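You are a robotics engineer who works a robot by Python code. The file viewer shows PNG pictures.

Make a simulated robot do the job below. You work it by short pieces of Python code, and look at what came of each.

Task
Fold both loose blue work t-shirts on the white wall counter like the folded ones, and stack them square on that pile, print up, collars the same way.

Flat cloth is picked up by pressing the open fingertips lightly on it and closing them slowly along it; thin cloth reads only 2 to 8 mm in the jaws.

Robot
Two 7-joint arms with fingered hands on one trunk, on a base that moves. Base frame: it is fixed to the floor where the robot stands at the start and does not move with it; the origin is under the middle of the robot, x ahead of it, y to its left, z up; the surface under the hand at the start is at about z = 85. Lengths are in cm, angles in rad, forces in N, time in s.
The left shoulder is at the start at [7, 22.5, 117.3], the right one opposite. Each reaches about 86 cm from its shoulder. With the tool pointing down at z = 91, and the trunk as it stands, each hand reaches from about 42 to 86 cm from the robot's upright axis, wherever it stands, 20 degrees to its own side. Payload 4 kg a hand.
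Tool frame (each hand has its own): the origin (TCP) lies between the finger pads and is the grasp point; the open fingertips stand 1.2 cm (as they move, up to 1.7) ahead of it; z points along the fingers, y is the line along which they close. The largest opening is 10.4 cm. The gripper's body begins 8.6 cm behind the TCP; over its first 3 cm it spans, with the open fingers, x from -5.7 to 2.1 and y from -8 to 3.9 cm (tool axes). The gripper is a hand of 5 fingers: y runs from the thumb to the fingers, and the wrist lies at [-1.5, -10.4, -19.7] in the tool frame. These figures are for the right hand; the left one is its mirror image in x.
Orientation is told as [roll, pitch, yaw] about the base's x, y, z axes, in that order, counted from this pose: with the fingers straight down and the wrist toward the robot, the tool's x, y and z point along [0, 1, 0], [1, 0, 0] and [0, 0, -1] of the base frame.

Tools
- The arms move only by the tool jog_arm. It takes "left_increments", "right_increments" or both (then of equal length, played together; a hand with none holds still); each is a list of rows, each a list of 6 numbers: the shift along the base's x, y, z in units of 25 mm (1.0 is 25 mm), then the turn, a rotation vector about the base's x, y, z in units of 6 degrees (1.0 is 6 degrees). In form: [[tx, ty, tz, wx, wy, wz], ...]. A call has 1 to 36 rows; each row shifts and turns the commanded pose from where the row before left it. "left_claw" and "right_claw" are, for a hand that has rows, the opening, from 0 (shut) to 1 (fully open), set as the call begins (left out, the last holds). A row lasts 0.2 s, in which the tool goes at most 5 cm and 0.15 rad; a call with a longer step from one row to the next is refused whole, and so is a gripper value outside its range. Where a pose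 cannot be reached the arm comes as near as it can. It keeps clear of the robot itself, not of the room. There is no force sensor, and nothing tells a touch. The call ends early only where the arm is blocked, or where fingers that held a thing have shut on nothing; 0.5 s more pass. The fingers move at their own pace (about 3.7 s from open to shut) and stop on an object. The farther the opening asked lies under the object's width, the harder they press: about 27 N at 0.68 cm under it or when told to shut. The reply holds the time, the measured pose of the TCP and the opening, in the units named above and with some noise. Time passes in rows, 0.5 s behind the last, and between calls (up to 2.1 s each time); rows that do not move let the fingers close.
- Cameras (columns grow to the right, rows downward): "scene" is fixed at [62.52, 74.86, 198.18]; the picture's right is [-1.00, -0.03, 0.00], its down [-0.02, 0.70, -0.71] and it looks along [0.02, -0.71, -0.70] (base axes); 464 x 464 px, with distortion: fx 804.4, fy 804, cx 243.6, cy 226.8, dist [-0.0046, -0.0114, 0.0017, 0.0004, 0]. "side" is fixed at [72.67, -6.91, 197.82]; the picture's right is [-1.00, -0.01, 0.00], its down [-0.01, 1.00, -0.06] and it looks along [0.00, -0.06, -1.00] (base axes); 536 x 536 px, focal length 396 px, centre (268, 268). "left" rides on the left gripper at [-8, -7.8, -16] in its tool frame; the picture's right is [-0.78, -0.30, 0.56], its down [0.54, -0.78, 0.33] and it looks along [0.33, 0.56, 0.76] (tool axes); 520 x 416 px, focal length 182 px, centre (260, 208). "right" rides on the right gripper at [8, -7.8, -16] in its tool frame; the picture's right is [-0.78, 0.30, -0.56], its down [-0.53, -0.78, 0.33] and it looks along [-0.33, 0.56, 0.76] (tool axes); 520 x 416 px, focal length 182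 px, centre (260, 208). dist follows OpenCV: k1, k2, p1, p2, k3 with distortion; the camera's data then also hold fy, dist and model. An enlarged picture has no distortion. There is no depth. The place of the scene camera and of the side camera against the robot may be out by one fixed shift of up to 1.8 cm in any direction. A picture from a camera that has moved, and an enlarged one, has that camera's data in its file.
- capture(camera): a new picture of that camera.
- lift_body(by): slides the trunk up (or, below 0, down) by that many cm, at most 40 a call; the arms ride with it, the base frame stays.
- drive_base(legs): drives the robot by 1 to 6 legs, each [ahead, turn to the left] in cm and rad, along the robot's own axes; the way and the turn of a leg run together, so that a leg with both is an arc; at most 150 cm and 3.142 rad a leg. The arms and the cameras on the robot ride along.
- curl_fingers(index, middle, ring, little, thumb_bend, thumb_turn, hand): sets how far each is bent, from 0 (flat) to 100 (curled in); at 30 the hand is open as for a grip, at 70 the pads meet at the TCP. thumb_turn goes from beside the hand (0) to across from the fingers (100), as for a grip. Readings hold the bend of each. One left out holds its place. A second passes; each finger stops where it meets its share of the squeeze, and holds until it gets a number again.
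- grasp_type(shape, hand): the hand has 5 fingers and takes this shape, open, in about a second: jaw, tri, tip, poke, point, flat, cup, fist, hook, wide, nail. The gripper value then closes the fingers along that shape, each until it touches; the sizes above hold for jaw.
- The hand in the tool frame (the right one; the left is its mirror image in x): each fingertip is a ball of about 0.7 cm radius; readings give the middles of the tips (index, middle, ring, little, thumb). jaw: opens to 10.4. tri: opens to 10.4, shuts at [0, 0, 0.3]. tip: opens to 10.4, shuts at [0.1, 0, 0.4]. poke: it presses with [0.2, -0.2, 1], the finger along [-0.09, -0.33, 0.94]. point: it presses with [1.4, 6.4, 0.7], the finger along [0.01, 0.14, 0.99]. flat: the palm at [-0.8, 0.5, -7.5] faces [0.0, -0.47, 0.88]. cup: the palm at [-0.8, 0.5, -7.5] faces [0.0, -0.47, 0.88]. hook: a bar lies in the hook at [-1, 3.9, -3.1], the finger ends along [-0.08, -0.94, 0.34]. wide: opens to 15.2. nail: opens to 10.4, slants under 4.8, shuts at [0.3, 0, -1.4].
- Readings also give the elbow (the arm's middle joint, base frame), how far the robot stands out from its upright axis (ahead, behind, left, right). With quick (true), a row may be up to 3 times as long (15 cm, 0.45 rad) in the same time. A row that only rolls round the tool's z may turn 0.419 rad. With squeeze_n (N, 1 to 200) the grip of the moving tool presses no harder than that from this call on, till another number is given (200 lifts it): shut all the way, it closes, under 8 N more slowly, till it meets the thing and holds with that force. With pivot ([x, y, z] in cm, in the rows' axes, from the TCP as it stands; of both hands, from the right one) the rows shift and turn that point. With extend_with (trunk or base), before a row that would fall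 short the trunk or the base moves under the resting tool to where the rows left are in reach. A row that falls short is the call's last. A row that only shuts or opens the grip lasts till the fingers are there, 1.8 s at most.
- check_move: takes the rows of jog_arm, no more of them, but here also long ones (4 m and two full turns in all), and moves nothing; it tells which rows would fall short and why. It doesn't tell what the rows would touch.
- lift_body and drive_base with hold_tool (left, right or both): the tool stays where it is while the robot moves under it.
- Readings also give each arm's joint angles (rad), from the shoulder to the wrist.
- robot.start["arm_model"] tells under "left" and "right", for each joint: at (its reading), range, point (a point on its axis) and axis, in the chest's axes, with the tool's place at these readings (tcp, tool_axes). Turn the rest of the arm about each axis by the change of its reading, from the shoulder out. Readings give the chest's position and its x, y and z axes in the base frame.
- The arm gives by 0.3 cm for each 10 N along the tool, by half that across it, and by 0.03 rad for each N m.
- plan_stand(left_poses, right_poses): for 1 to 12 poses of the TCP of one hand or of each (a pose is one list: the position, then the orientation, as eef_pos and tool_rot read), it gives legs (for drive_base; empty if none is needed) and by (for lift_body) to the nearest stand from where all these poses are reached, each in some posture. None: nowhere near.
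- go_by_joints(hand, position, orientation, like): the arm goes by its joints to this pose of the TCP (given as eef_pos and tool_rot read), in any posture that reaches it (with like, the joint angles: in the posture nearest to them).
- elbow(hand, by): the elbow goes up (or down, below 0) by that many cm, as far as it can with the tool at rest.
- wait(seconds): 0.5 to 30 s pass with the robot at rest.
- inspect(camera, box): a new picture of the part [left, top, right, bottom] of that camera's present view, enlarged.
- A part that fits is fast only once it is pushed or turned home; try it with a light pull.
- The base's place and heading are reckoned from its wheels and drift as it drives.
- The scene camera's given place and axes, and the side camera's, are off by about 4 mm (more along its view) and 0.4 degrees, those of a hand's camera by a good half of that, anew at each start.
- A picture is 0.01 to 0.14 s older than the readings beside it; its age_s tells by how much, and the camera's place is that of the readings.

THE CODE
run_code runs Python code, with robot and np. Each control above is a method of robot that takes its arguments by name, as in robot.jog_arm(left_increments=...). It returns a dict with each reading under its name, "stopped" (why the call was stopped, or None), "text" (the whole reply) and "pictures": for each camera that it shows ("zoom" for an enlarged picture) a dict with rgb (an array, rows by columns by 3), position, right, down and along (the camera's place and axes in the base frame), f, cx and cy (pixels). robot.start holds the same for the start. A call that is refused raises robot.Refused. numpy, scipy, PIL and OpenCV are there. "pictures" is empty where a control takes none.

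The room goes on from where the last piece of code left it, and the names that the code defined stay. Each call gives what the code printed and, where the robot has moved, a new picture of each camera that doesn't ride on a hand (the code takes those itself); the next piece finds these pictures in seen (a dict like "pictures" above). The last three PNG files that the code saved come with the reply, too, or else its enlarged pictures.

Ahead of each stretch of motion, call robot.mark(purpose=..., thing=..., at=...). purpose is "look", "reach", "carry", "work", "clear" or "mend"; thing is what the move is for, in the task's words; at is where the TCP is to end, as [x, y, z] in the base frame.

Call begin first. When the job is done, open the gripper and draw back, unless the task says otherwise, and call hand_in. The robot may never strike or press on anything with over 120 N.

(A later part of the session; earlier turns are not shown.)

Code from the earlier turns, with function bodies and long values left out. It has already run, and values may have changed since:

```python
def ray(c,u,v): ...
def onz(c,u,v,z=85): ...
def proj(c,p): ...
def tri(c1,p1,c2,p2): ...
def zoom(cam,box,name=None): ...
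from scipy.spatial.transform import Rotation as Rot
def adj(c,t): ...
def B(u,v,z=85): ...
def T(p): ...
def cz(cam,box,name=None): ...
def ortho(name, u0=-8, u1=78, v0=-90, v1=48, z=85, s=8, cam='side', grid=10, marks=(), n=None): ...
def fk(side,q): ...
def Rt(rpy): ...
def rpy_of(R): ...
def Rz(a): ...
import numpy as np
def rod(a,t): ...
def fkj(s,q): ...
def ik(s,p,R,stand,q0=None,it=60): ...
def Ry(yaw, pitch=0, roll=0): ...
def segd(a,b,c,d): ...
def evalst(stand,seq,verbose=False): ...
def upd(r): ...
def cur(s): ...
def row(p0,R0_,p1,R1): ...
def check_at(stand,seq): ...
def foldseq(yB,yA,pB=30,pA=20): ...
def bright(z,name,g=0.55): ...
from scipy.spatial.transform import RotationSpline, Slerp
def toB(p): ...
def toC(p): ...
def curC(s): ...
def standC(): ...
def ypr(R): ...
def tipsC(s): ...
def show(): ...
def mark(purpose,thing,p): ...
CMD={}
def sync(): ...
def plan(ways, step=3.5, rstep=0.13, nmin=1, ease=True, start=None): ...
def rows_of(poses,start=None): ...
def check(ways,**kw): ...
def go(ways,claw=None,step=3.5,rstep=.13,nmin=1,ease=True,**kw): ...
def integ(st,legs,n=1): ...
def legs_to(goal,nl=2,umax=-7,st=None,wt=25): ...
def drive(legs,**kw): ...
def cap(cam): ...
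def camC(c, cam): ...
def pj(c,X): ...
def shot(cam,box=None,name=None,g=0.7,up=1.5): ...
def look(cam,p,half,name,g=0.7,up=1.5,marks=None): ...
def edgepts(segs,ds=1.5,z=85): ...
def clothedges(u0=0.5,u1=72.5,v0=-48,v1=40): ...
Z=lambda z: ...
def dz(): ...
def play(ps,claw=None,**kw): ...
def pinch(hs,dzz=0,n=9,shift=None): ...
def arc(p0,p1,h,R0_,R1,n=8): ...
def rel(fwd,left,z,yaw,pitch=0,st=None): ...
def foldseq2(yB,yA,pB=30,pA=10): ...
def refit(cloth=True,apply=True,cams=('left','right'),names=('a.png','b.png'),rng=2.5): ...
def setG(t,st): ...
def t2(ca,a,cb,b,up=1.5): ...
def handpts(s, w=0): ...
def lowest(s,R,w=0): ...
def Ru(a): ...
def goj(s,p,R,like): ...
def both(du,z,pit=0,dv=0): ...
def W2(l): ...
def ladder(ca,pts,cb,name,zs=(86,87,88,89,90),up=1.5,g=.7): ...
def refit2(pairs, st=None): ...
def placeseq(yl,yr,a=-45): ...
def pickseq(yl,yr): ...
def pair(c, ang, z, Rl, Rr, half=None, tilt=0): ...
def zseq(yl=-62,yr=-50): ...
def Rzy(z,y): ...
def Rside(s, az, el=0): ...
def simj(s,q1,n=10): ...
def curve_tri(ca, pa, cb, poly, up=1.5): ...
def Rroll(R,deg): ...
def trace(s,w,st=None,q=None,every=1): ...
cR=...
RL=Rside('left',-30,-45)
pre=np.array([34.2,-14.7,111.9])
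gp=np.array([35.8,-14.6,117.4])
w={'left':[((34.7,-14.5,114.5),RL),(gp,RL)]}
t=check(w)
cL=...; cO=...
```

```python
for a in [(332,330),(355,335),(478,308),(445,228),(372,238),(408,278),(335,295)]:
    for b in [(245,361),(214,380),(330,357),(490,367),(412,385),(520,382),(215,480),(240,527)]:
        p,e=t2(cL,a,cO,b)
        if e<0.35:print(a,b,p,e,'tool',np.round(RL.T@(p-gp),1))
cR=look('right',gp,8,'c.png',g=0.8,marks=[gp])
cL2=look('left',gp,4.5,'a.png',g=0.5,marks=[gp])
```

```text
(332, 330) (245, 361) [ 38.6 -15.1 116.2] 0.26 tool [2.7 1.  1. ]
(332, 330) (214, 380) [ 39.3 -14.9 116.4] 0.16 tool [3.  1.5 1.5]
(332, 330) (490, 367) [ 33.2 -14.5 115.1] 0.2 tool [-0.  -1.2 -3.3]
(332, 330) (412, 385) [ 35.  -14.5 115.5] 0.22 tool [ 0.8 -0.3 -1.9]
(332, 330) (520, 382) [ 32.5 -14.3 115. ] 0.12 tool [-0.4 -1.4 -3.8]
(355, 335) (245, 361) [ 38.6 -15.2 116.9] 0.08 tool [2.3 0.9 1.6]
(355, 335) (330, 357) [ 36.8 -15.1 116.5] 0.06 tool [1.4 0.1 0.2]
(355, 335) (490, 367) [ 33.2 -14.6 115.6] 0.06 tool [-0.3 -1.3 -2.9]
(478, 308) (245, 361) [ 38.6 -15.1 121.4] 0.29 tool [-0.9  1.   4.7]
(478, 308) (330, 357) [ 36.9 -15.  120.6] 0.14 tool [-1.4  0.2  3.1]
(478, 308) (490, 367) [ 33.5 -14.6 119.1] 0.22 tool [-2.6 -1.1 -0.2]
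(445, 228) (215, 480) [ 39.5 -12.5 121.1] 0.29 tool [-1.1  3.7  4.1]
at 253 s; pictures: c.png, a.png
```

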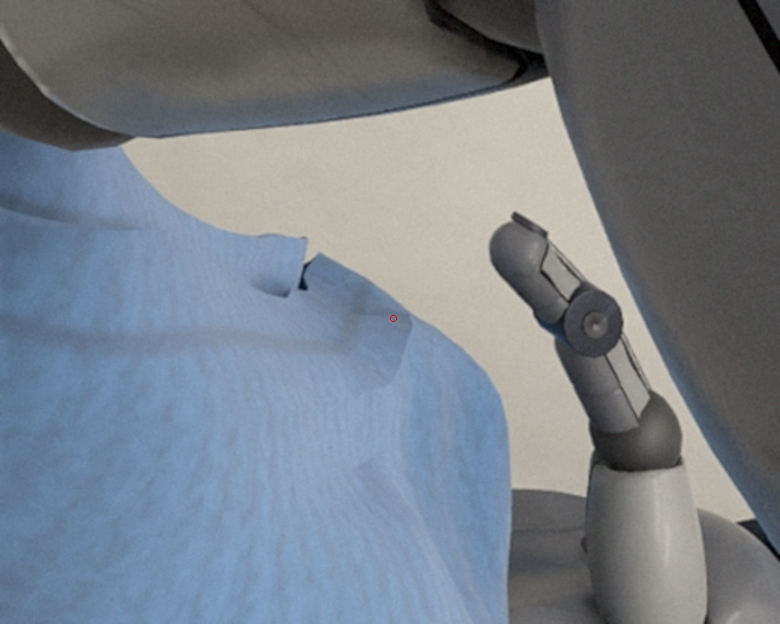

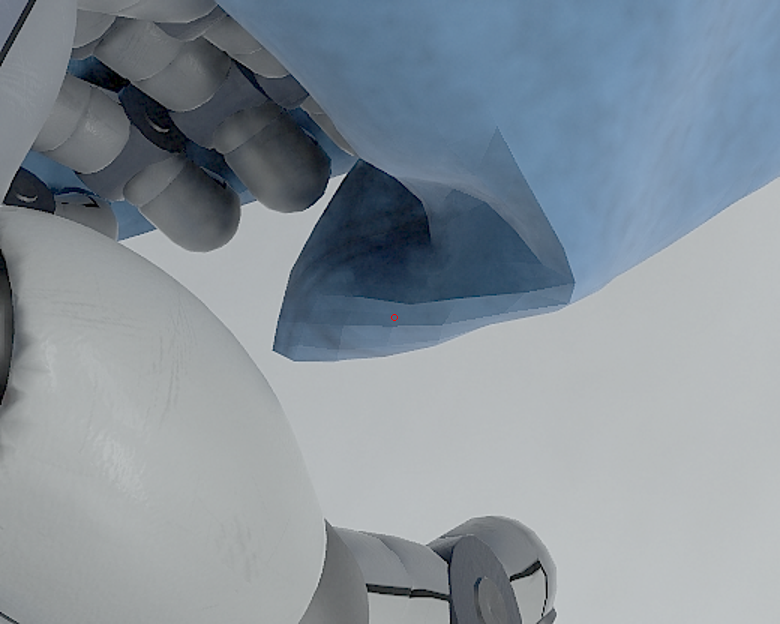

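```python
pinch(['left'],0,11,shift={'left':(1.1,-0.2,0.7)})
show()
cL=look('left',CMD['left'][0],6,'a.png',g=0.6)
cO=look('side',(36,-14,117),8,'b.png',g=0.6)
print(tipsC('left'))
```

```text
t 255.8 stopped None stand [-29.9   -6.93  -0.71 126.37]
  left [ 36.84 -14.81 118.06] [  59.79   -0.11 -135.22] w 0.0 q [1.025, -0.117, -1.473, 0.956, 1.984, 1.538, 0.789]
  right [ 36.04  -7.94 155.87] [-70.04  -0.11  50.31] w 0.0 q [2.431, -0.213, -1.817, 0.478, 1.436, -1.581, 2.047]
[[ 36.9  -14.39 118.86]
 [ 37.96 -15.09 117.58]
 [ 38.51 -15.76 116.15]
 [ 38.97 -15.62 114.16]
 [ 36.43 -15.97 118.33]]
at 256 s; pictures: scene, side, a.png, b.png
```

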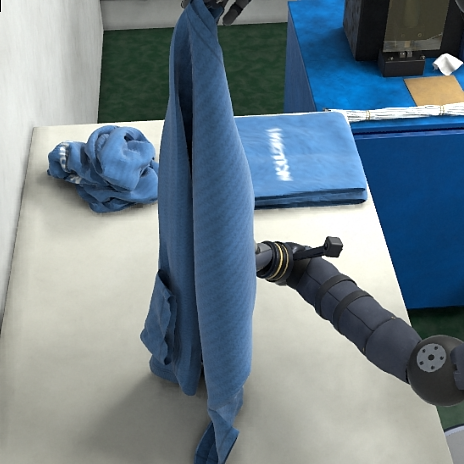

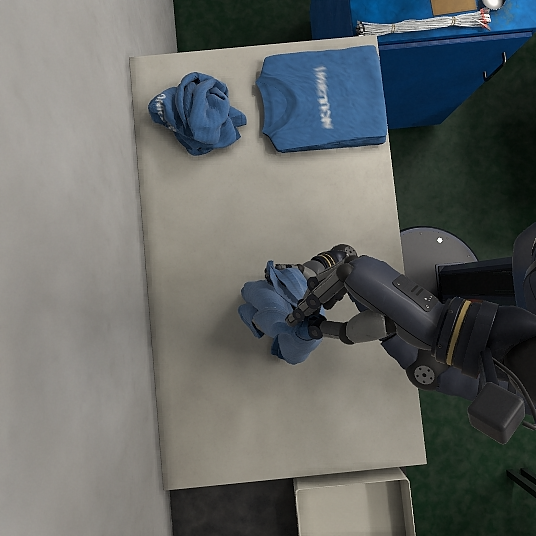

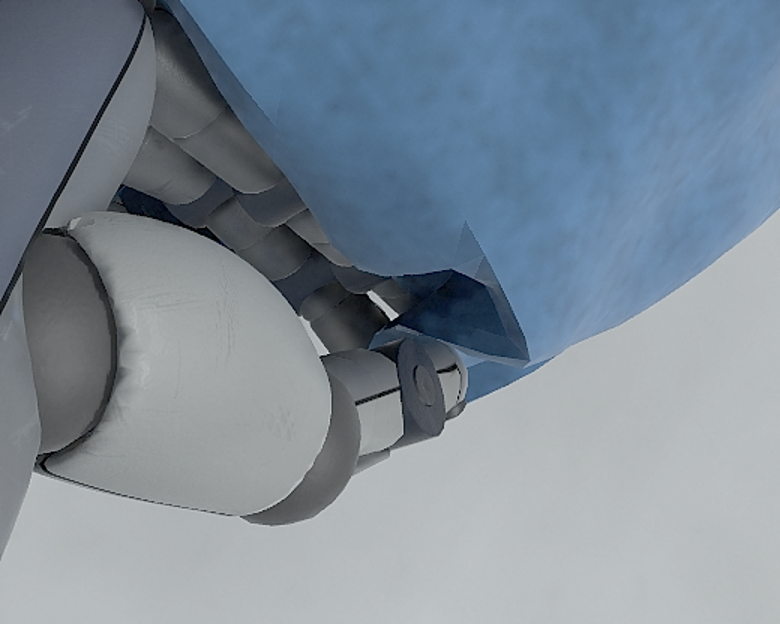

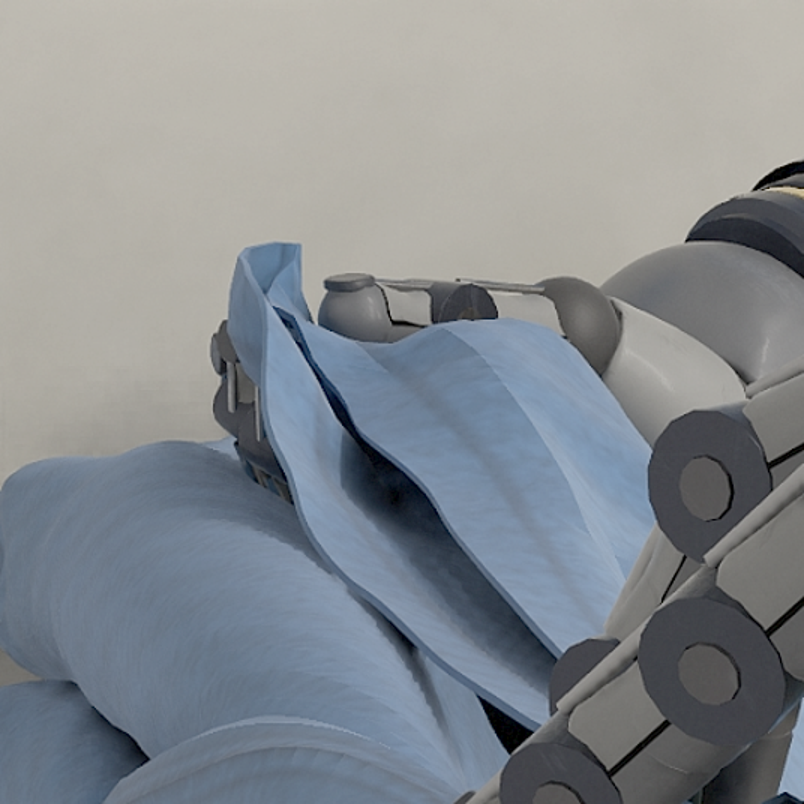

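```python
RLf=Ry(-45,65);RRf=Ry(20,40)
def mid(Ra,Rb,t): return Slerp([0,1],Rot.from_matrix([Ra,Rb]))(t).as_matrix()
RL0=CMD['left'][1];RR0=CMD['right'][1]
w={'left':[((27,-15,121),mid(RL0,RLf,.15)),((20,-3,128),mid(RL0,RLf,.55)),((17,11,142),mid(RL0,RLf,.9)),((15,18,154),RLf)],
   'right':[((35,-9,156),mid(RR0,RRf,.2)),((32,-14,156),mid(RR0,RRf,.55)),((23,-20,155),mid(RR0,RRf,.85)),((15,-22,154),RRf)]}
print(check(w))
ps=plan(w);print([round(float(np.linalg.norm(a[0]-b[0])),1) for a,b in zip(ps['left'],ps['right'])])
trace('left',w,every=2);trace('right',w,every=2)
```

```text
left hand would fall short: row 16, 17, 18, 19, 20 (row 16: joint 1, 5 at its end (1 is at the shoulder); short by 1.0 cm and 0.017 rad; another posture of the arm reaches the last pose; with extend_with the robot looks for a place from which the rows are in reach)
[38.1, 37.5, 36.9, 36.1, 35.2, 34.2, 33.4, 32.9, 32.5, 32.2, 31.8, 31.8, 32.1, 32.8, 33.7, 34.9, 36.2, 37.6, 39.2, 40.0]
[ 35.2 -14.9 118.5] 0.0 [ 1.02 -0.09 -1.49  1.04  1.97  1.56  0.71] elb [  5.3  10.3 109.5] wr [ 18.9 -16.9 103.3]
[ 28.6 -15.  120.3] 0.0 [ 1.02  0.07 -1.57  1.42  1.93  1.62  0.39] elb [  5.6  15.4 109.1] wr [ 12.7 -14.5 104.6]
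[ 24.7 -13.8 122.5] 0.0 [ 1.09  0.24 -1.64  1.71  1.92  1.59  0.1 ] elb [  6.2  20.9 111.1] wr [  9.2  -9.7 106.9]
[ 22.2  -9.4 124.6] 0.0 [ 1.19  0.49 -1.7   2.    1.96  1.48 -0.1 ] elb [  5.4  28.9 115. ] wr [  7.1  -1.7 110. ]
[ 20.4  -4.2 127.2] 0.0 [ 1.34  0.78 -1.75  2.23  2.02  1.3  -0.23] elb [  1.7  37.  120.3] wr [  5.6   6.8 114.5]
[ 19.    0.9 131.1] 0.0 [ 1.55  1.09 -1.77  2.38  2.14  1.   -0.3 ] elb [ -5.2  43.6 125.6] wr [  4.4  14.4 120.9]
[ 18.1   5.7 135.8] 0.0 [ 1.78  1.35 -1.72  2.41  2.29  0.59 -0.35] elb [-13.3  47.1 128. ] wr [  3.5  21.  128.3]
[ 17.2  10.2 141. ] 0.0 [ 2.07  1.49 -1.7   2.32  2.67  0.16 -0.66] elb [-18.2  48.2 128.3] wr [  2.7  26.6 136.4]
[ 16.2  14.  146.5] 0.0 [ 2.91  1.5  -2.31  2.17  2.16 -0.16 -0.06] elb [-20.   48.2 129.9] wr [  1.6  30.8 143.7]
[ 15.2  17.3 152.5] 0.0 [ 2.91  1.44 -2.13  1.98  2.35 -0.42 -0.21] elb [-19.8  47.9 132. ] wr [  0.5  34.1 151. ]
[ 35.9  -8.1 156. ] 0.0 [ 2.44 -0.18 -1.82  0.54  1.43 -1.57  2.03] elb [ -1.9 -22.1 150.6] wr [ 17.   -4.  167.3]
[ 35.3  -8.7 156. ] 0.0 [ 2.48 -0.03 -1.82  0.81  1.4  -1.48  1.99] elb [ -2.5 -26.8 152. ] wr [ 15.6  -5.8 166.2]
[ 34.4  -9.9 156. ] 0.0 [ 2.51  0.1  -1.82  1.02  1.37 -1.38  1.89] elb [ -3.2 -31.1 152.7] wr [ 14.1  -8.5 165.2]
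[ 33.6 -11.6 156. ] 0.0 [ 2.53  0.22 -1.82  1.18  1.34 -1.29  1.77] elb [ -4.1 -35.  152.8] wr [ 12.9 -11.8 164.5]
[ 32.4 -13.5 156. ] 0.0 [ 2.54  0.34 -1.81  1.31  1.32 -1.21  1.62] elb [ -5.1 -38.9 152.4] wr [ 11.6 -15.4 164.1]
[ 30.2 -15.7 155.9] 0.0 [ 2.57  0.47 -1.79  1.44  1.33 -1.13  1.46] elb [ -6.5 -42.9 151.6] wr [  9.6 -19.2 163.7]
[ 27.1 -17.9 155.5] 0.0 [ 2.6   0.6  -1.77  1.58  1.36 -1.09  1.3 ] elb [ -8.4 -46.7 150.5] wr [  6.7 -22.8 163.3]
[ 23.7 -19.7 155.1] 0.0 [ 2.63  0.72 -1.74  1.69  1.42 -1.07  1.13] elb [-10.4 -49.9 149. ] wr [  3.7 -26.  162.9]
[ 20.  -21.  154.6] 0.0 [ 2.67  0.82 -1.71  1.78  1.5  -1.07  0.99] elb [-12.2 -52.4 147.6] wr [  0.5 -28.3 162.7]
[ 16.  -21.9 154.1] 0.0 [ 2.7   0.9  -1.67  1.87  1.58 -1.09  0.86] elb [-14.  -54.3 146.3] wr [ -3.  -30.1 162.5]
at 257 s; pictures: scene, side
```

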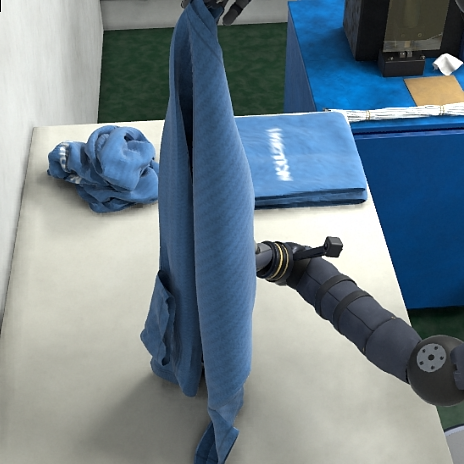

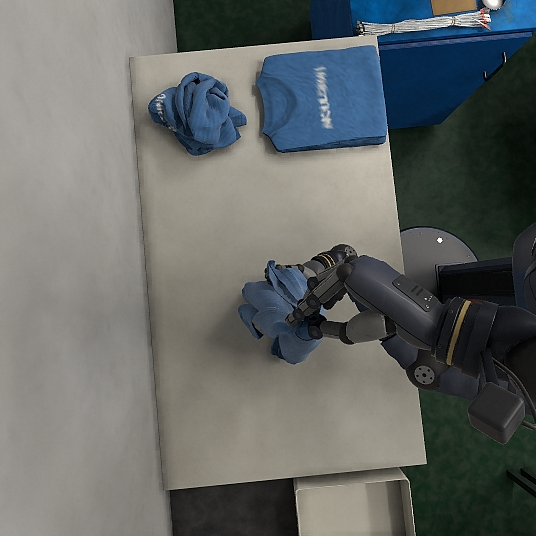

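```python
res=[]
for yaw in (-60,-45,-30,-15):
  for pit in (40,55,70,85):
    for uu,zz in ((16,153),(22,153)):
        RLf=Ry(yaw,pit)
        w={'left':[((27,-15,121),mid(RL0,RLf,.15)),((21,-3,128),mid(RL0,RLf,.55)),((uu+2,11,142),mid(RL0,RLf,.9)),((uu,18,zz),RLf),((uu+6,18,128),RLf),((uu+20,18,108),RLf),((47,18,98),RLf)]}
        t=check(w)
        print(yaw,pit,uu,t[:110].replace('\n',' | '))
```

```text
-60 40 16 left hand would fall short: row 35, 36 (row 35: the arm is stretched; short by 1.6 cm and 0.0 rad; the last po
-60 40 22 left hand would fall short: row 35, 36 (row 35: the arm is stretched; short by 2.8 cm and 0.0 rad; the last po
-60 55 16 left hand would fall short: row 35, 36 (row 35: the arm is stretched; short by 3.3 cm and 0.0 rad; the last po
-60 55 22 left hand would fall short: row 34, 35, 36 (row 34: joint 4 at its end (1 is at the shoulder); short by 1.3 cm
-60 70 16 left hand would fall short: row 34, 35, 36 (row 34: the arm is stretched; short by 2.3 cm and 0.0 rad; the las
-60 70 22 left hand would fall short: row 33, 34, 35, 36 (row 33: the arm is stretched; short by 0.7 cm and 0.0 rad; the
-60 85 16 left hand would fall short: row 33, 34, 35, 36 (row 33: joint 4 at its end (1 is at the shoulder); short by 1.
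-60 85 22 left hand would fall short: row 32, 33, 34, 35, 36 (row 32: the arm is stretched; short by 0.6 cm and 0.0 rad;
-45 40 16 left hand would fall short: row 14, 15, 16, 17, 18, 19 (row 14: joint 3, 5 at its end (1 is at the shoulder); 
-45 40 22 every row is in reach
-45 55 16 left hand would fall short: row 15, 16, 17, 18, 19, 20, 21, 22, 26, 27, 28, 29, 30, 31, 32, 33, 34, 35, 36 (ro
-45 55 22 every row is in reach
-45 70 16 left hand would fall short: row 23, 24, 25, 26, 27, 28, 29, 30, 31, 32, 33, 34, 35, 36 (row 23: joint 1, 3, 5 
-45 70 22 left hand would fall short: row 35, 36 (row 35: the arm is stretched; short by 0.8 cm and 0.0 rad; the last po
-45 85 16 left hand would fall short: row 34, 35, 36 (row 34: the arm is stretched; short by 0.4 cm and 0.0 rad; the las
-45 85 22 left hand would fall short: row 34, 35, 36 (row 34: the arm is stretched; short by 1.5 cm and 0.0 rad; the las
-30 40 16 left hand would fall short: row 13, 14, 15, 16, 17, 18, 19, 20, 21, 22, 23, 24, 25, 26, 27, 28 (row 13: joint 
-30 40 22 left hand would fall short: row 13, 14, 15, 16, 17, 18, 19, 20, 21, 22, 23, 24, 25, 26, 27, 28 (row 13: joint 
-30 55 16 left hand would fall short: row 13, 14, 15, 16, 17, 18, 19, 20, 21, 22, 23, 24, 25, 26 (row 13: joint 3, 4, 5 
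-30 55 22 left hand would fall short: row 14, 15, 16, 17, 18, 19, 20, 21, 22, 23, 24, 25 (row 14: joint 3, 5 at its end 
-30 70 16 left hand would fall short: row 14, 15, 16, 17, 18, 19, 20, 21, 22, 23 (row 14: joint 3, 5 at its end (1 is at
-30 70 22 left hand would fall short: row 17, 18, 19 (row 17: joint 1, 3, 5 at its end (1 is at the shoulder); short by 
-30 85 16 left hand would fall short: row 17, 18, 36 (row 17: joint 5 at its end (1 is at the shoulder); short by 2.7 cm
-30 85 22 left hand would fall short: row 36 (row 36: the arm is stretched; short by 1.9 cm and 0.0 rad; the last pose i
-15 40 16 left hand would fall short: row 11, 12, 13, 14, 15, 16, 17, 18, 19, 20, 21, 22, 23, 24, 25, 26, 27, 28, 29, 30
-15 40 22 left hand would fall short: row 11, 12, 13, 14, 15, 16, 17, 18, 19, 20, 21, 22, 23, 24, 25, 26, 27, 28, 29, 30
-15 55 16 left hand would fall short: row 11, 12, 13, 14, 15, 16, 17, 18, 19, 20, 21, 22, 23, 24, 25, 26 (row 11: joint 
-15 55 22 left hand would fall short: row 12, 13, 14, 15, 16, 17, 18, 19, 20, 21, 22, 23, 24, 25, 26, 27 (row 12: joint 
-15 70 16 left hand would fall short: row 11, 12, 13, 14, 15, 16, 17, 18, 19, 20, 21, 22, 23, 24 (row 11: joint 4 at its
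-15 70 22 left hand would fall short: row 14, 15, 16, 17, 18, 19, 20, 21, 22, 23 (row 14: joint 3, 5 at its end (1 is at
-15 85 16 left hand would fall short: row 12, 13, 14, 15, 16, 17, 18, 19, 20, 21, 22 (row 12: joint 4 at its end (1 is a
-15 85 22 every row is in reach
at 257 s; pictures: scene, side
```

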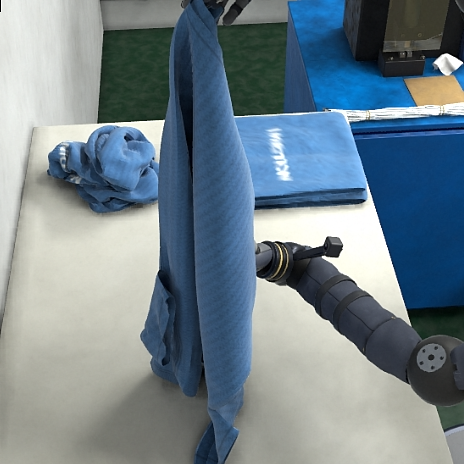

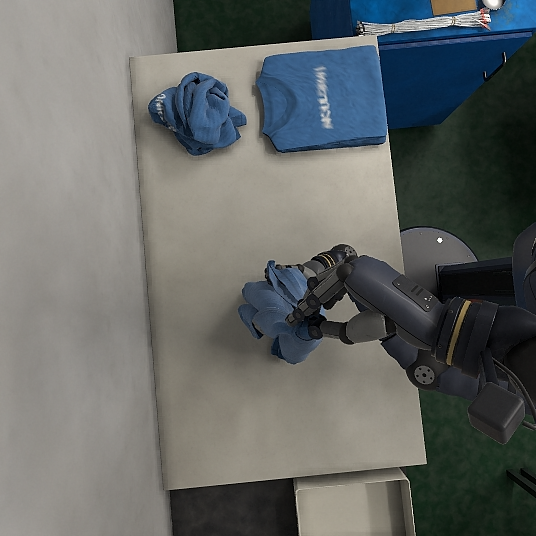

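```python
RLf=Ry(-60,52);RRf=Ry(25,40)
w={'left':[((27,-15,121),mid(RL0,RLf,.15)),((21,-3,128),mid(RL0,RLf,.55)),((18,11,142),mid(RL0,RLf,.9)),((16,18,153),RLf)],
   'right':[((35,-9,156),mid(RR0,RRf,.2)),((32,-14,156),mid(RR0,RRf,.55)),((23,-20,155),mid(RR0,RRf,.85)),((16,-22,153),RRf)]}
t=check(w,step=3);print(t)
if 'every row' in t:
    mark('work','blue t-shirt: spread it by the hem',(16,18,153))
    go(w,step=3)
    show()
    cL=shot('left',None,'a.png');cR=shot('right',None,'b.png')
    cO=look('side',(16,-2,140),32,'c.png')
```

```text
every row is in reach
t 262.9 stopped None stand [-29.9   -6.93  -0.71 126.43]
  left [ 15.89  17.95 153.03] [-59.61  52.02  -0.4 ] w 0.0 q [2.663, 1.262, -1.908, 1.604, -0.372, 0.897, 2.552]
  right [ 16.03 -21.98 152.91] [24.96 40.11  0.4 ] w 0.0 q [2.508, 0.955, -1.454, 1.89, 1.587, -1.103, 0.749]
at 264 s; pictures: scene, side, a.png, b.png, c.png
```

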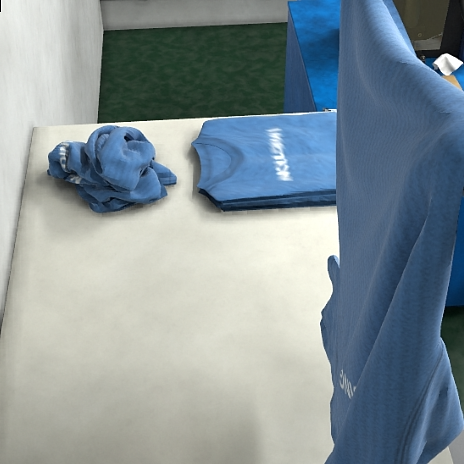

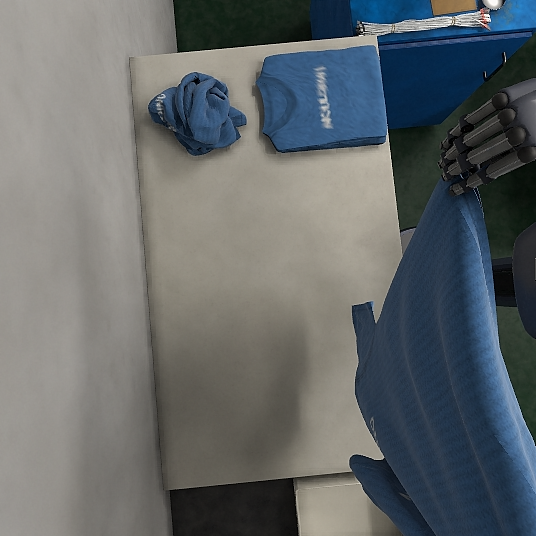

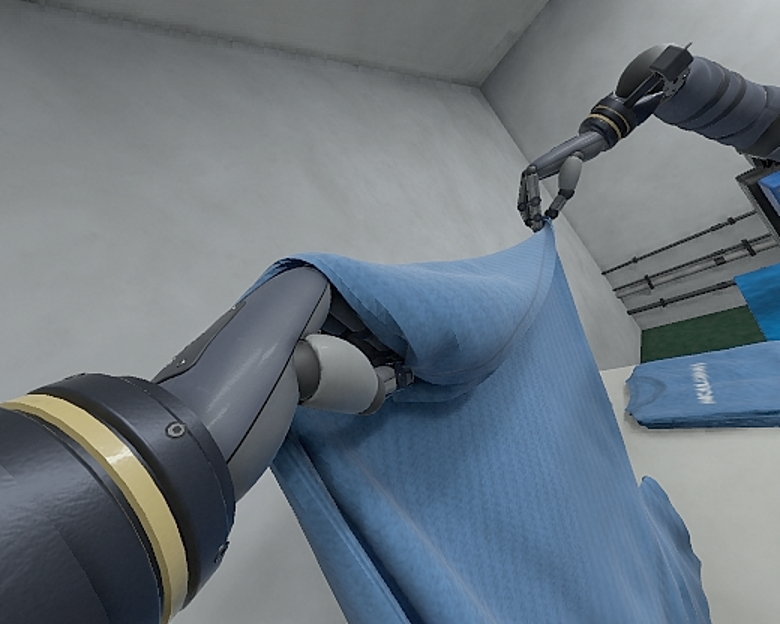

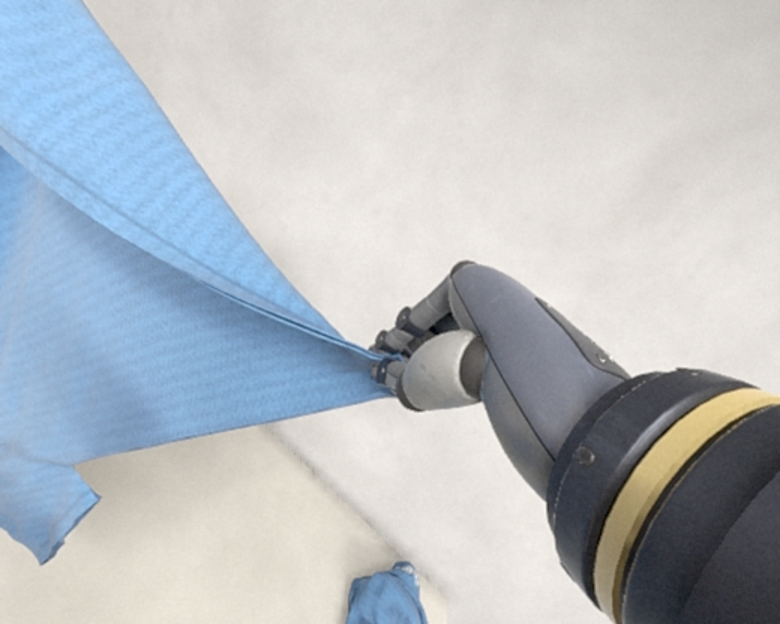

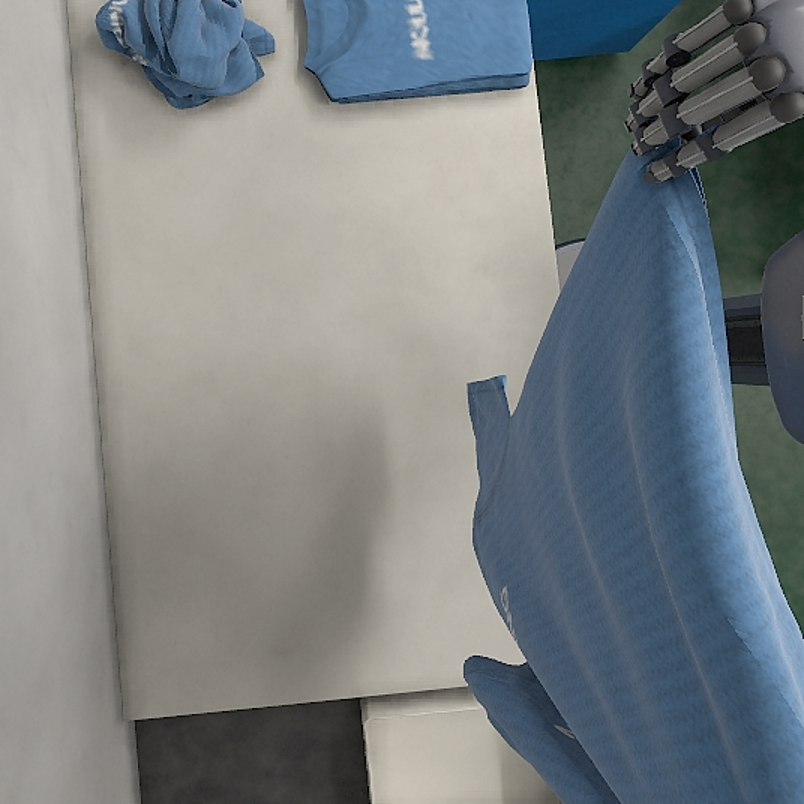

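```python
for yaw in (-45,-60,-75,-90):
  for pit in (10,-5,-20):
    for z in (153,146):
        t=check({'left':[((14,17,z),Ry(yaw,pit))]})
        print(yaw,pit,z,t[:200].replace('\n',' | '))
```

```text
-45 10 153 every row is in reach
-45 10 146 every row is in reach
-45 -5 153 every row is in reach
-45 -5 146 every row is in reach
-45 -20 153 every row is in reach
-45 -20 146 every row is in reach
-60 10 153 every row is in reach
-60 10 146 every row is in reach
-60 -5 153 every row is in reach
-60 -5 146 every row is in reach
-60 -20 153 every row is in reach
-60 -20 146 every row is in reach
-75 10 153 every row is in reach
-75 10 146 every row is in reach
-75 -5 153 every row is in reach
-75 -5 146 every row is in reach
-75 -20 153 every row is in reach
-75 -20 146 every row is in reach
-90 10 153 every row is in reach
-90 10 146 every row is in reach
-90 -5 153 every row is in reach
-90 -5 146 every row is in reach
-90 -20 153 left hand would fall short: row 11, 12 (row 11: joint 3, 6 at its end (1 is at the shoulder); short by 0.1 cm and 0.105 rad; the last pose is in reach with the trunk moved by 5.0 cm; with extend_with 
-90 -20 146 every row is in reach
at 265 s; pictures: scene, side
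```

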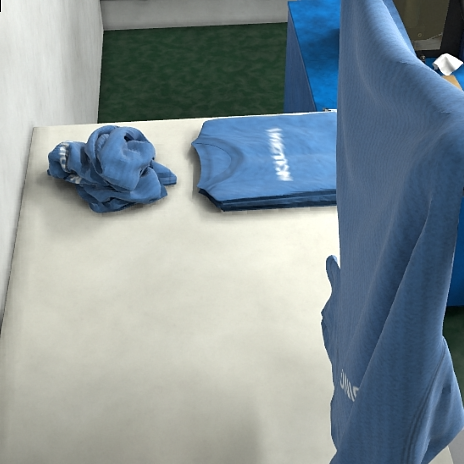

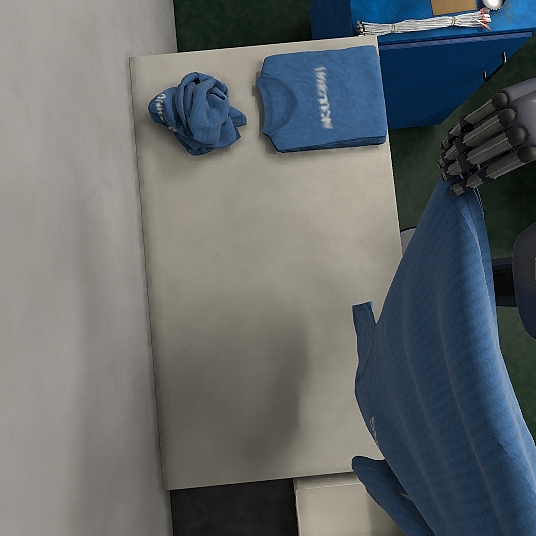

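```python
w={'left':[((15,17,153),Ry(-65,-18))]}
t=check(w);print(t)
if 'every row' in t:
    mark('work','blue t-shirt: spread it by the hem',(15,17,153))
    go(w,rstep=0.12)
    show()
    cL=shot('left',None,'a.png');cR=shot('right',None,'b.png')
```

```text
every row is in reach
t 267.5 stopped None stand [-29.9   -6.93  -0.71 126.34]
  left [ 14.89  17.08 153.02] [-64.94 -17.7    0.11] w 0.0 q [2.731, 0.367, -2.328, 0.717, -0.433, 2.009, 2.403]
  right [ 16.03 -21.9  152.92] [24.96 39.99  0.29] w 0.0 q [2.508, 0.953, -1.454, 1.887, 1.588, -1.105, 0.747]
at 268 s; pictures: scene, side, a.png, b.png
```

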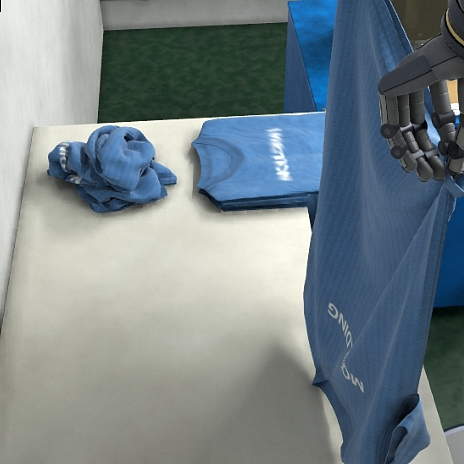

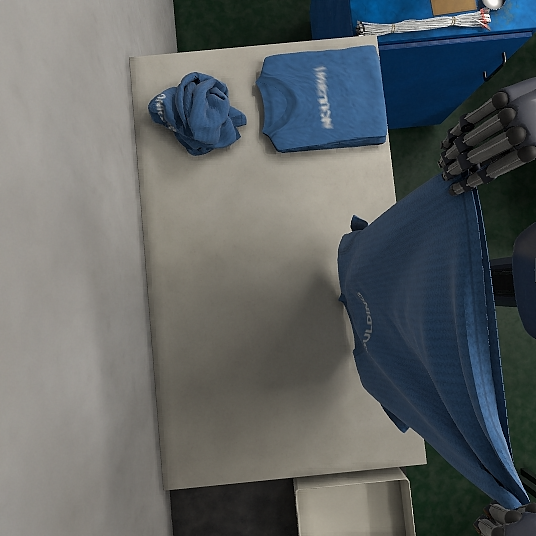

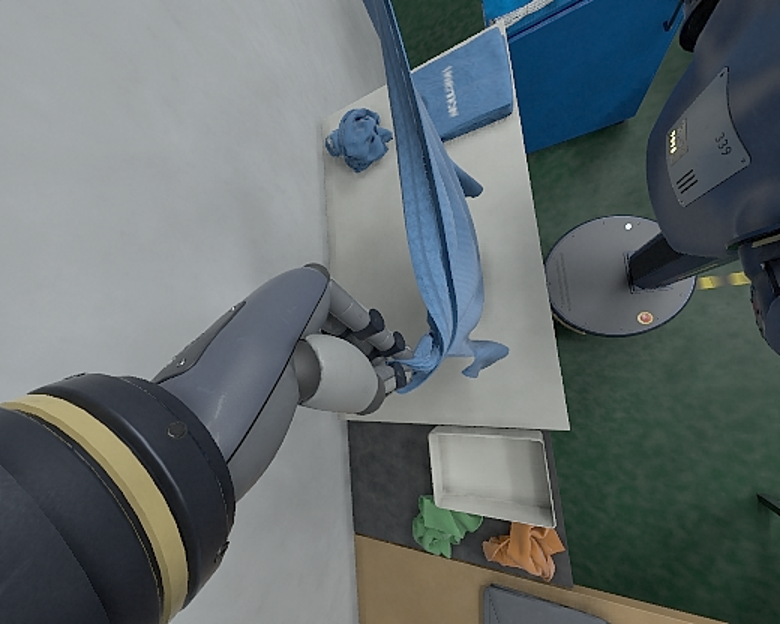

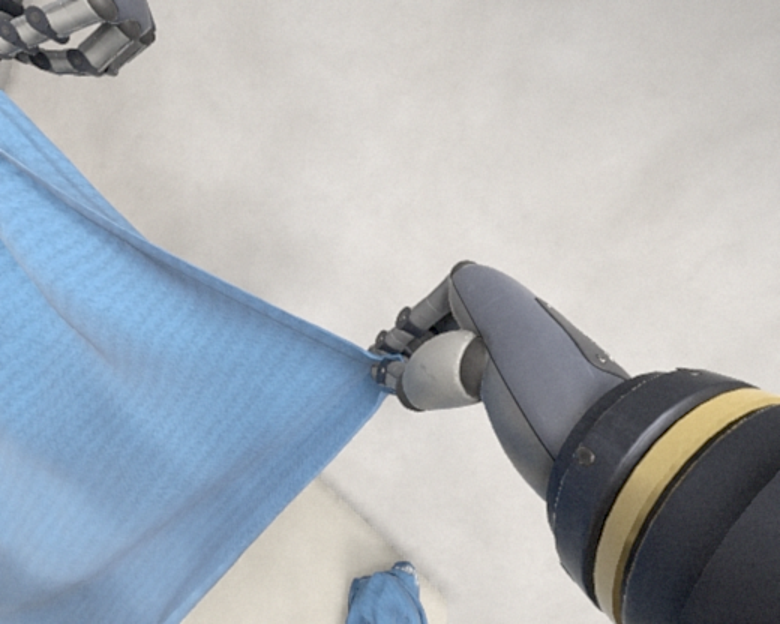

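```python
cL=look('left',CMD['left'][0],7,'a.png',g=0.7)
cS=look('scene',CMD['left'][0]+Z(-3),9,'b.png')
cO=shot('side',[330,150,536,536],'c.png')
cR=shot('right',None,None)
hem=[(478,8),(480,100)]
```

```text
at 271 s; pictures: a.png, b.png, c.png
```

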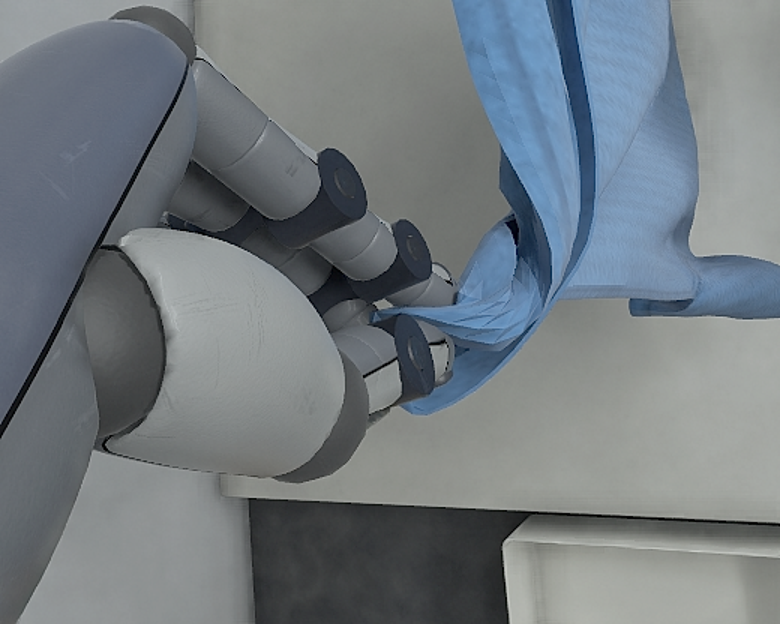

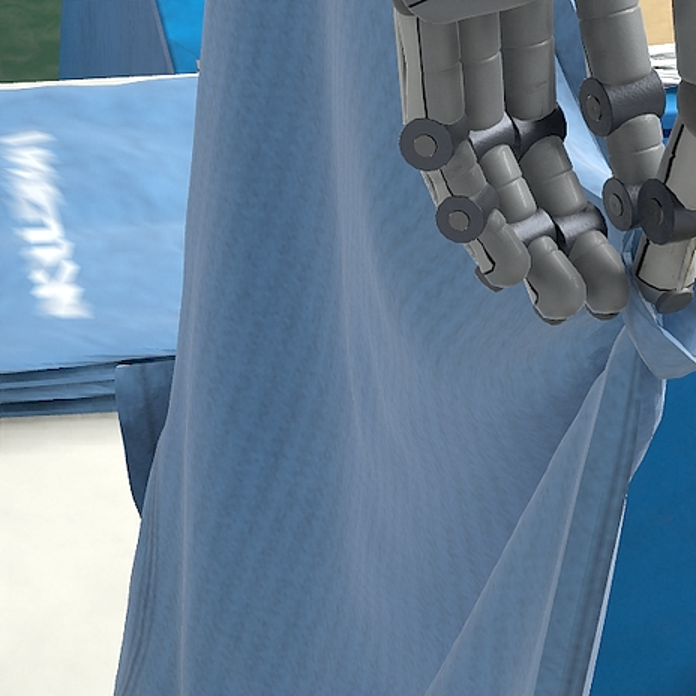

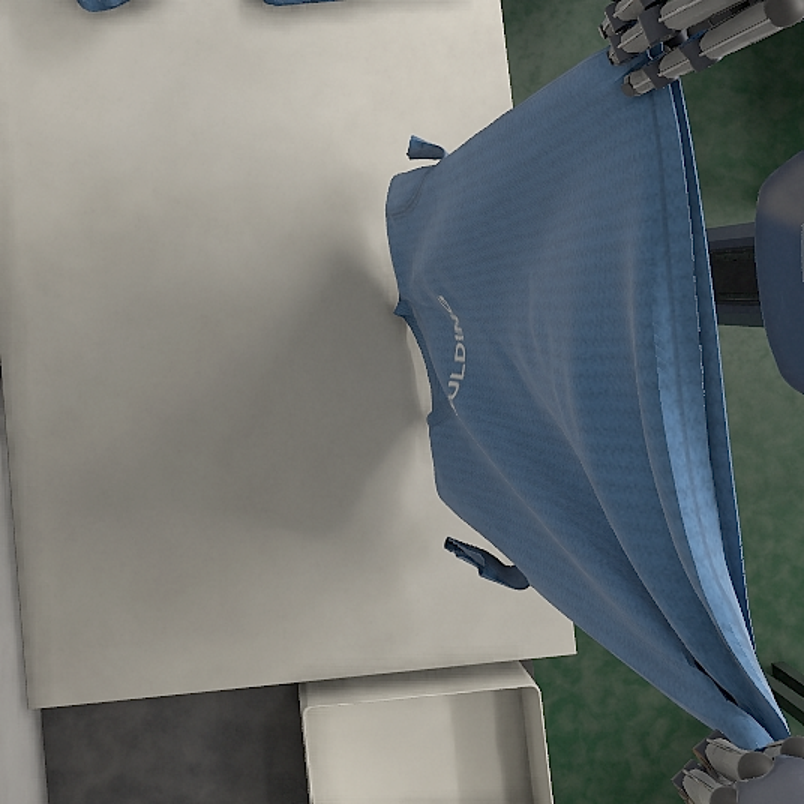

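```python
vL,vR=19.0,-24.0
def LR(u,z,Rl,Rr,vl=None,vr=None): return {'left':((u,vL if vl is None else vl,z),Rl),'right':((u,vR if vr is None else vr,z),Rr)}
for ch in (126.3,118,112,108):
    for bu in (-12,-9):
        st=(bu,-6.9,0,ch)
        print(ch,bu,np.round(evalst(st,[LR(64.5,88,Ry(-45,35),Ry(20,35))]),1),np.round(evalst(st,[LR(64.5,88,Ry(-30,20),Ry(20,20))]),1))
st=(-46,-6.9,0,126.3)
seq=[LR(-2,148,Ry(-62,5),Ry(25,30)),LR(-2,138,Ry(-60,15),Ry(25,25)),LR(8,124,Ry(-55,25),Ry(22,25)),LR(26,106,Ry(-45,35),Ry(20,35))]
print(check_at(st,seq))
```

```text
126.3 -12 [ 1.2 42.8 63.6 64.1] [ 0. 43. 66. 62.]
126.3 -9 [ 0.  43.  60.8 63.2] [ 0.  43.  63.3 59.3]
118 -12 [ 0.  43.  63.6 62.7] [ 0.  43.  66.  59.3]
118 -9 [ 0.  43.  60.9 60. ] [ 0.  43.  63.3 56.5]
112 -12 [ 0.  43.  63.6 61.1] [ 0.  43.  66.  58.1]
112 -9 [ 0.  43.  60.9 58.3] [ 0.  43.  63.2 55.2]
108 -12 [ 0.  43.  63.6 60.3] [ 0.  43.  66.  57.6]
108 -9 [ 0.  43.  60.8 57.5] [ 0.  43.  63.3 54.7]
every row is in reach
at 273 s; pictures: scene, side
```

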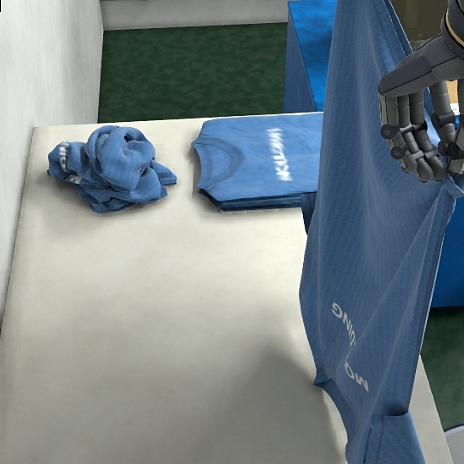

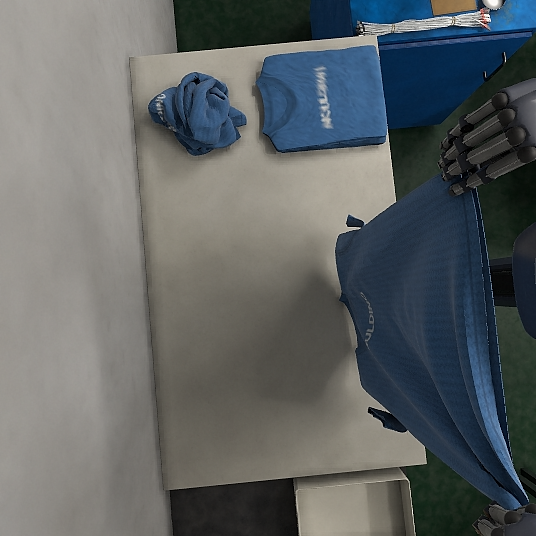

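```python
mark('work','blue t-shirt: lay it face down',(64.5,19,88))
drive([[-16,0]]);show()
w=W2([(((-2.5,vL,146),Ry(-62,5)),((-2.5,vR,146),Ry(25,30))),(((-2.5,vL,136),Ry(-60,15)),((-2.5,vR,136),Ry(25,25)))])
t=check(w);print(t)
if 'every row' in t:
    go(w,step=2.5);show()
    cL=shot('left',None,'a.png');cR=shot('right',None,'b.png')
```

```text
t 275.6 stopped None stand [-45.82  -6.73  -0.6  126.34]
  left [ -1.53  17.39 153.08] [-64.82 -17.88  -0.17] w 0.0 q [2.726, 0.363, -2.327, 0.707, -0.433, 2.018, 2.403]
  right [ -0.28 -21.6  152.93] [25.07 40.11  0.29] w 0.0 q [2.508, 0.953, -1.454, 1.887, 1.588, -1.105, 0.747]
every row is in reach
t 278.1 stopped None stand [-45.81  -6.73  -0.6  126.26]
  left [ -2.46  19.02 135.92] [-59.9   14.9   -0.11] w 0.0 q [2.639, 1.257, -1.995, 1.787, -0.744, 1.25, 2.73]
  right [ -2.43 -23.96 135.98] [25.07 24.92 -0.23] w 0.0 q [2.36, 1.159, -1.527, 2.234, 1.58, -1.145, 0.805]
at 279 s; pictures: scene, side, a.png, b.png
```

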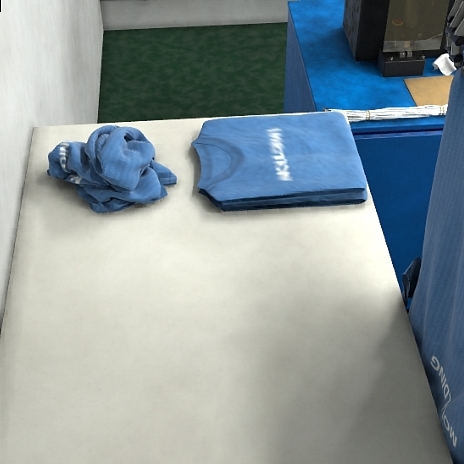

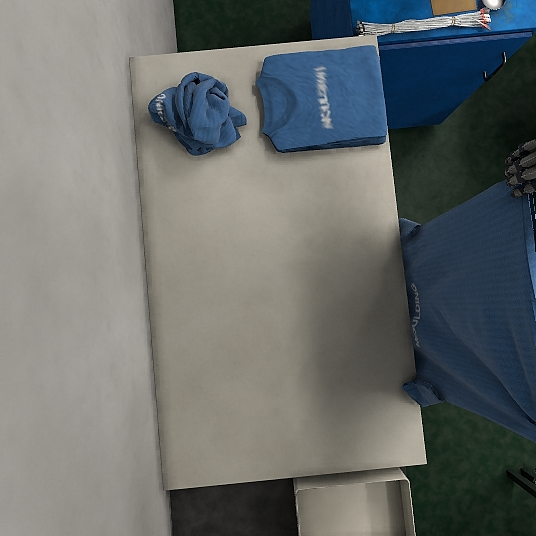

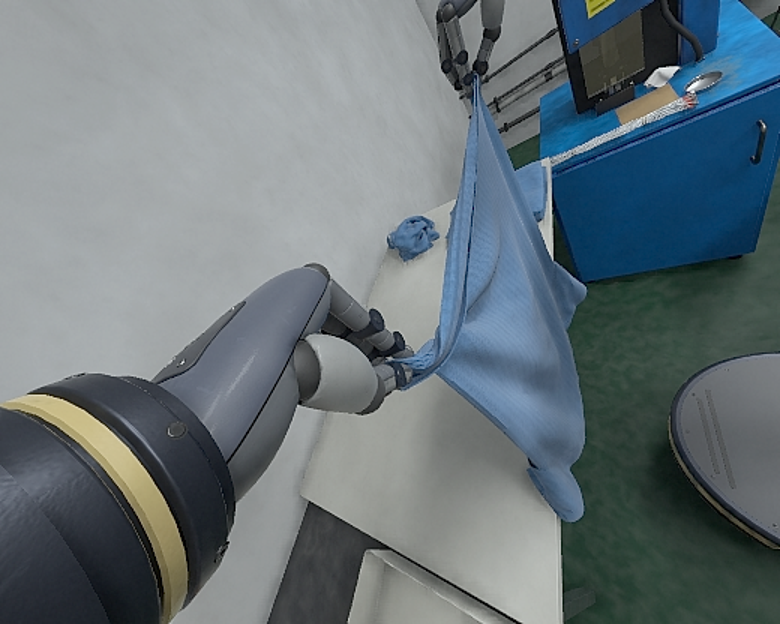

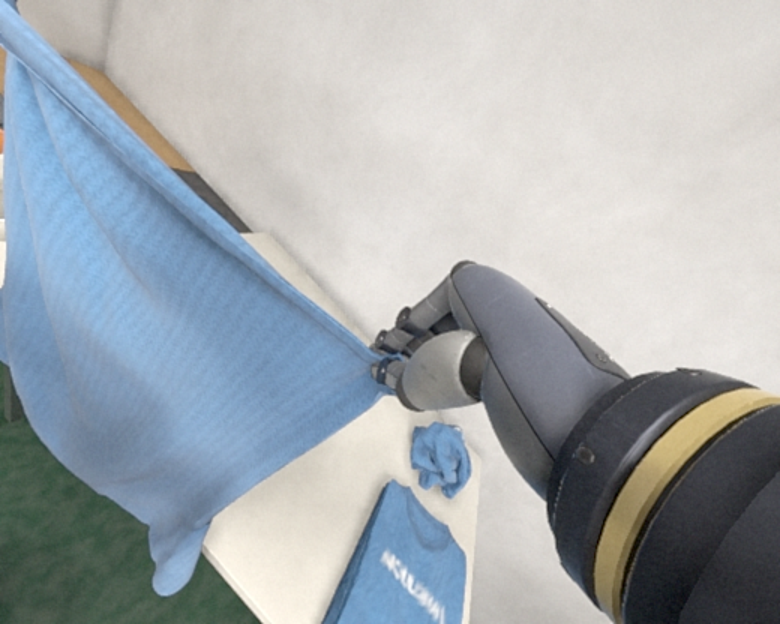

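```python
cL=shot('left',[310,270,430,366],'a.png');cR=shot('right',[60,310,192,416],'b.png')
cO=look('side',(2,-2,88),36,'c.png',g=0.55)
```

```text
at 280 s; pictures: a.png, b.png, c.png
```

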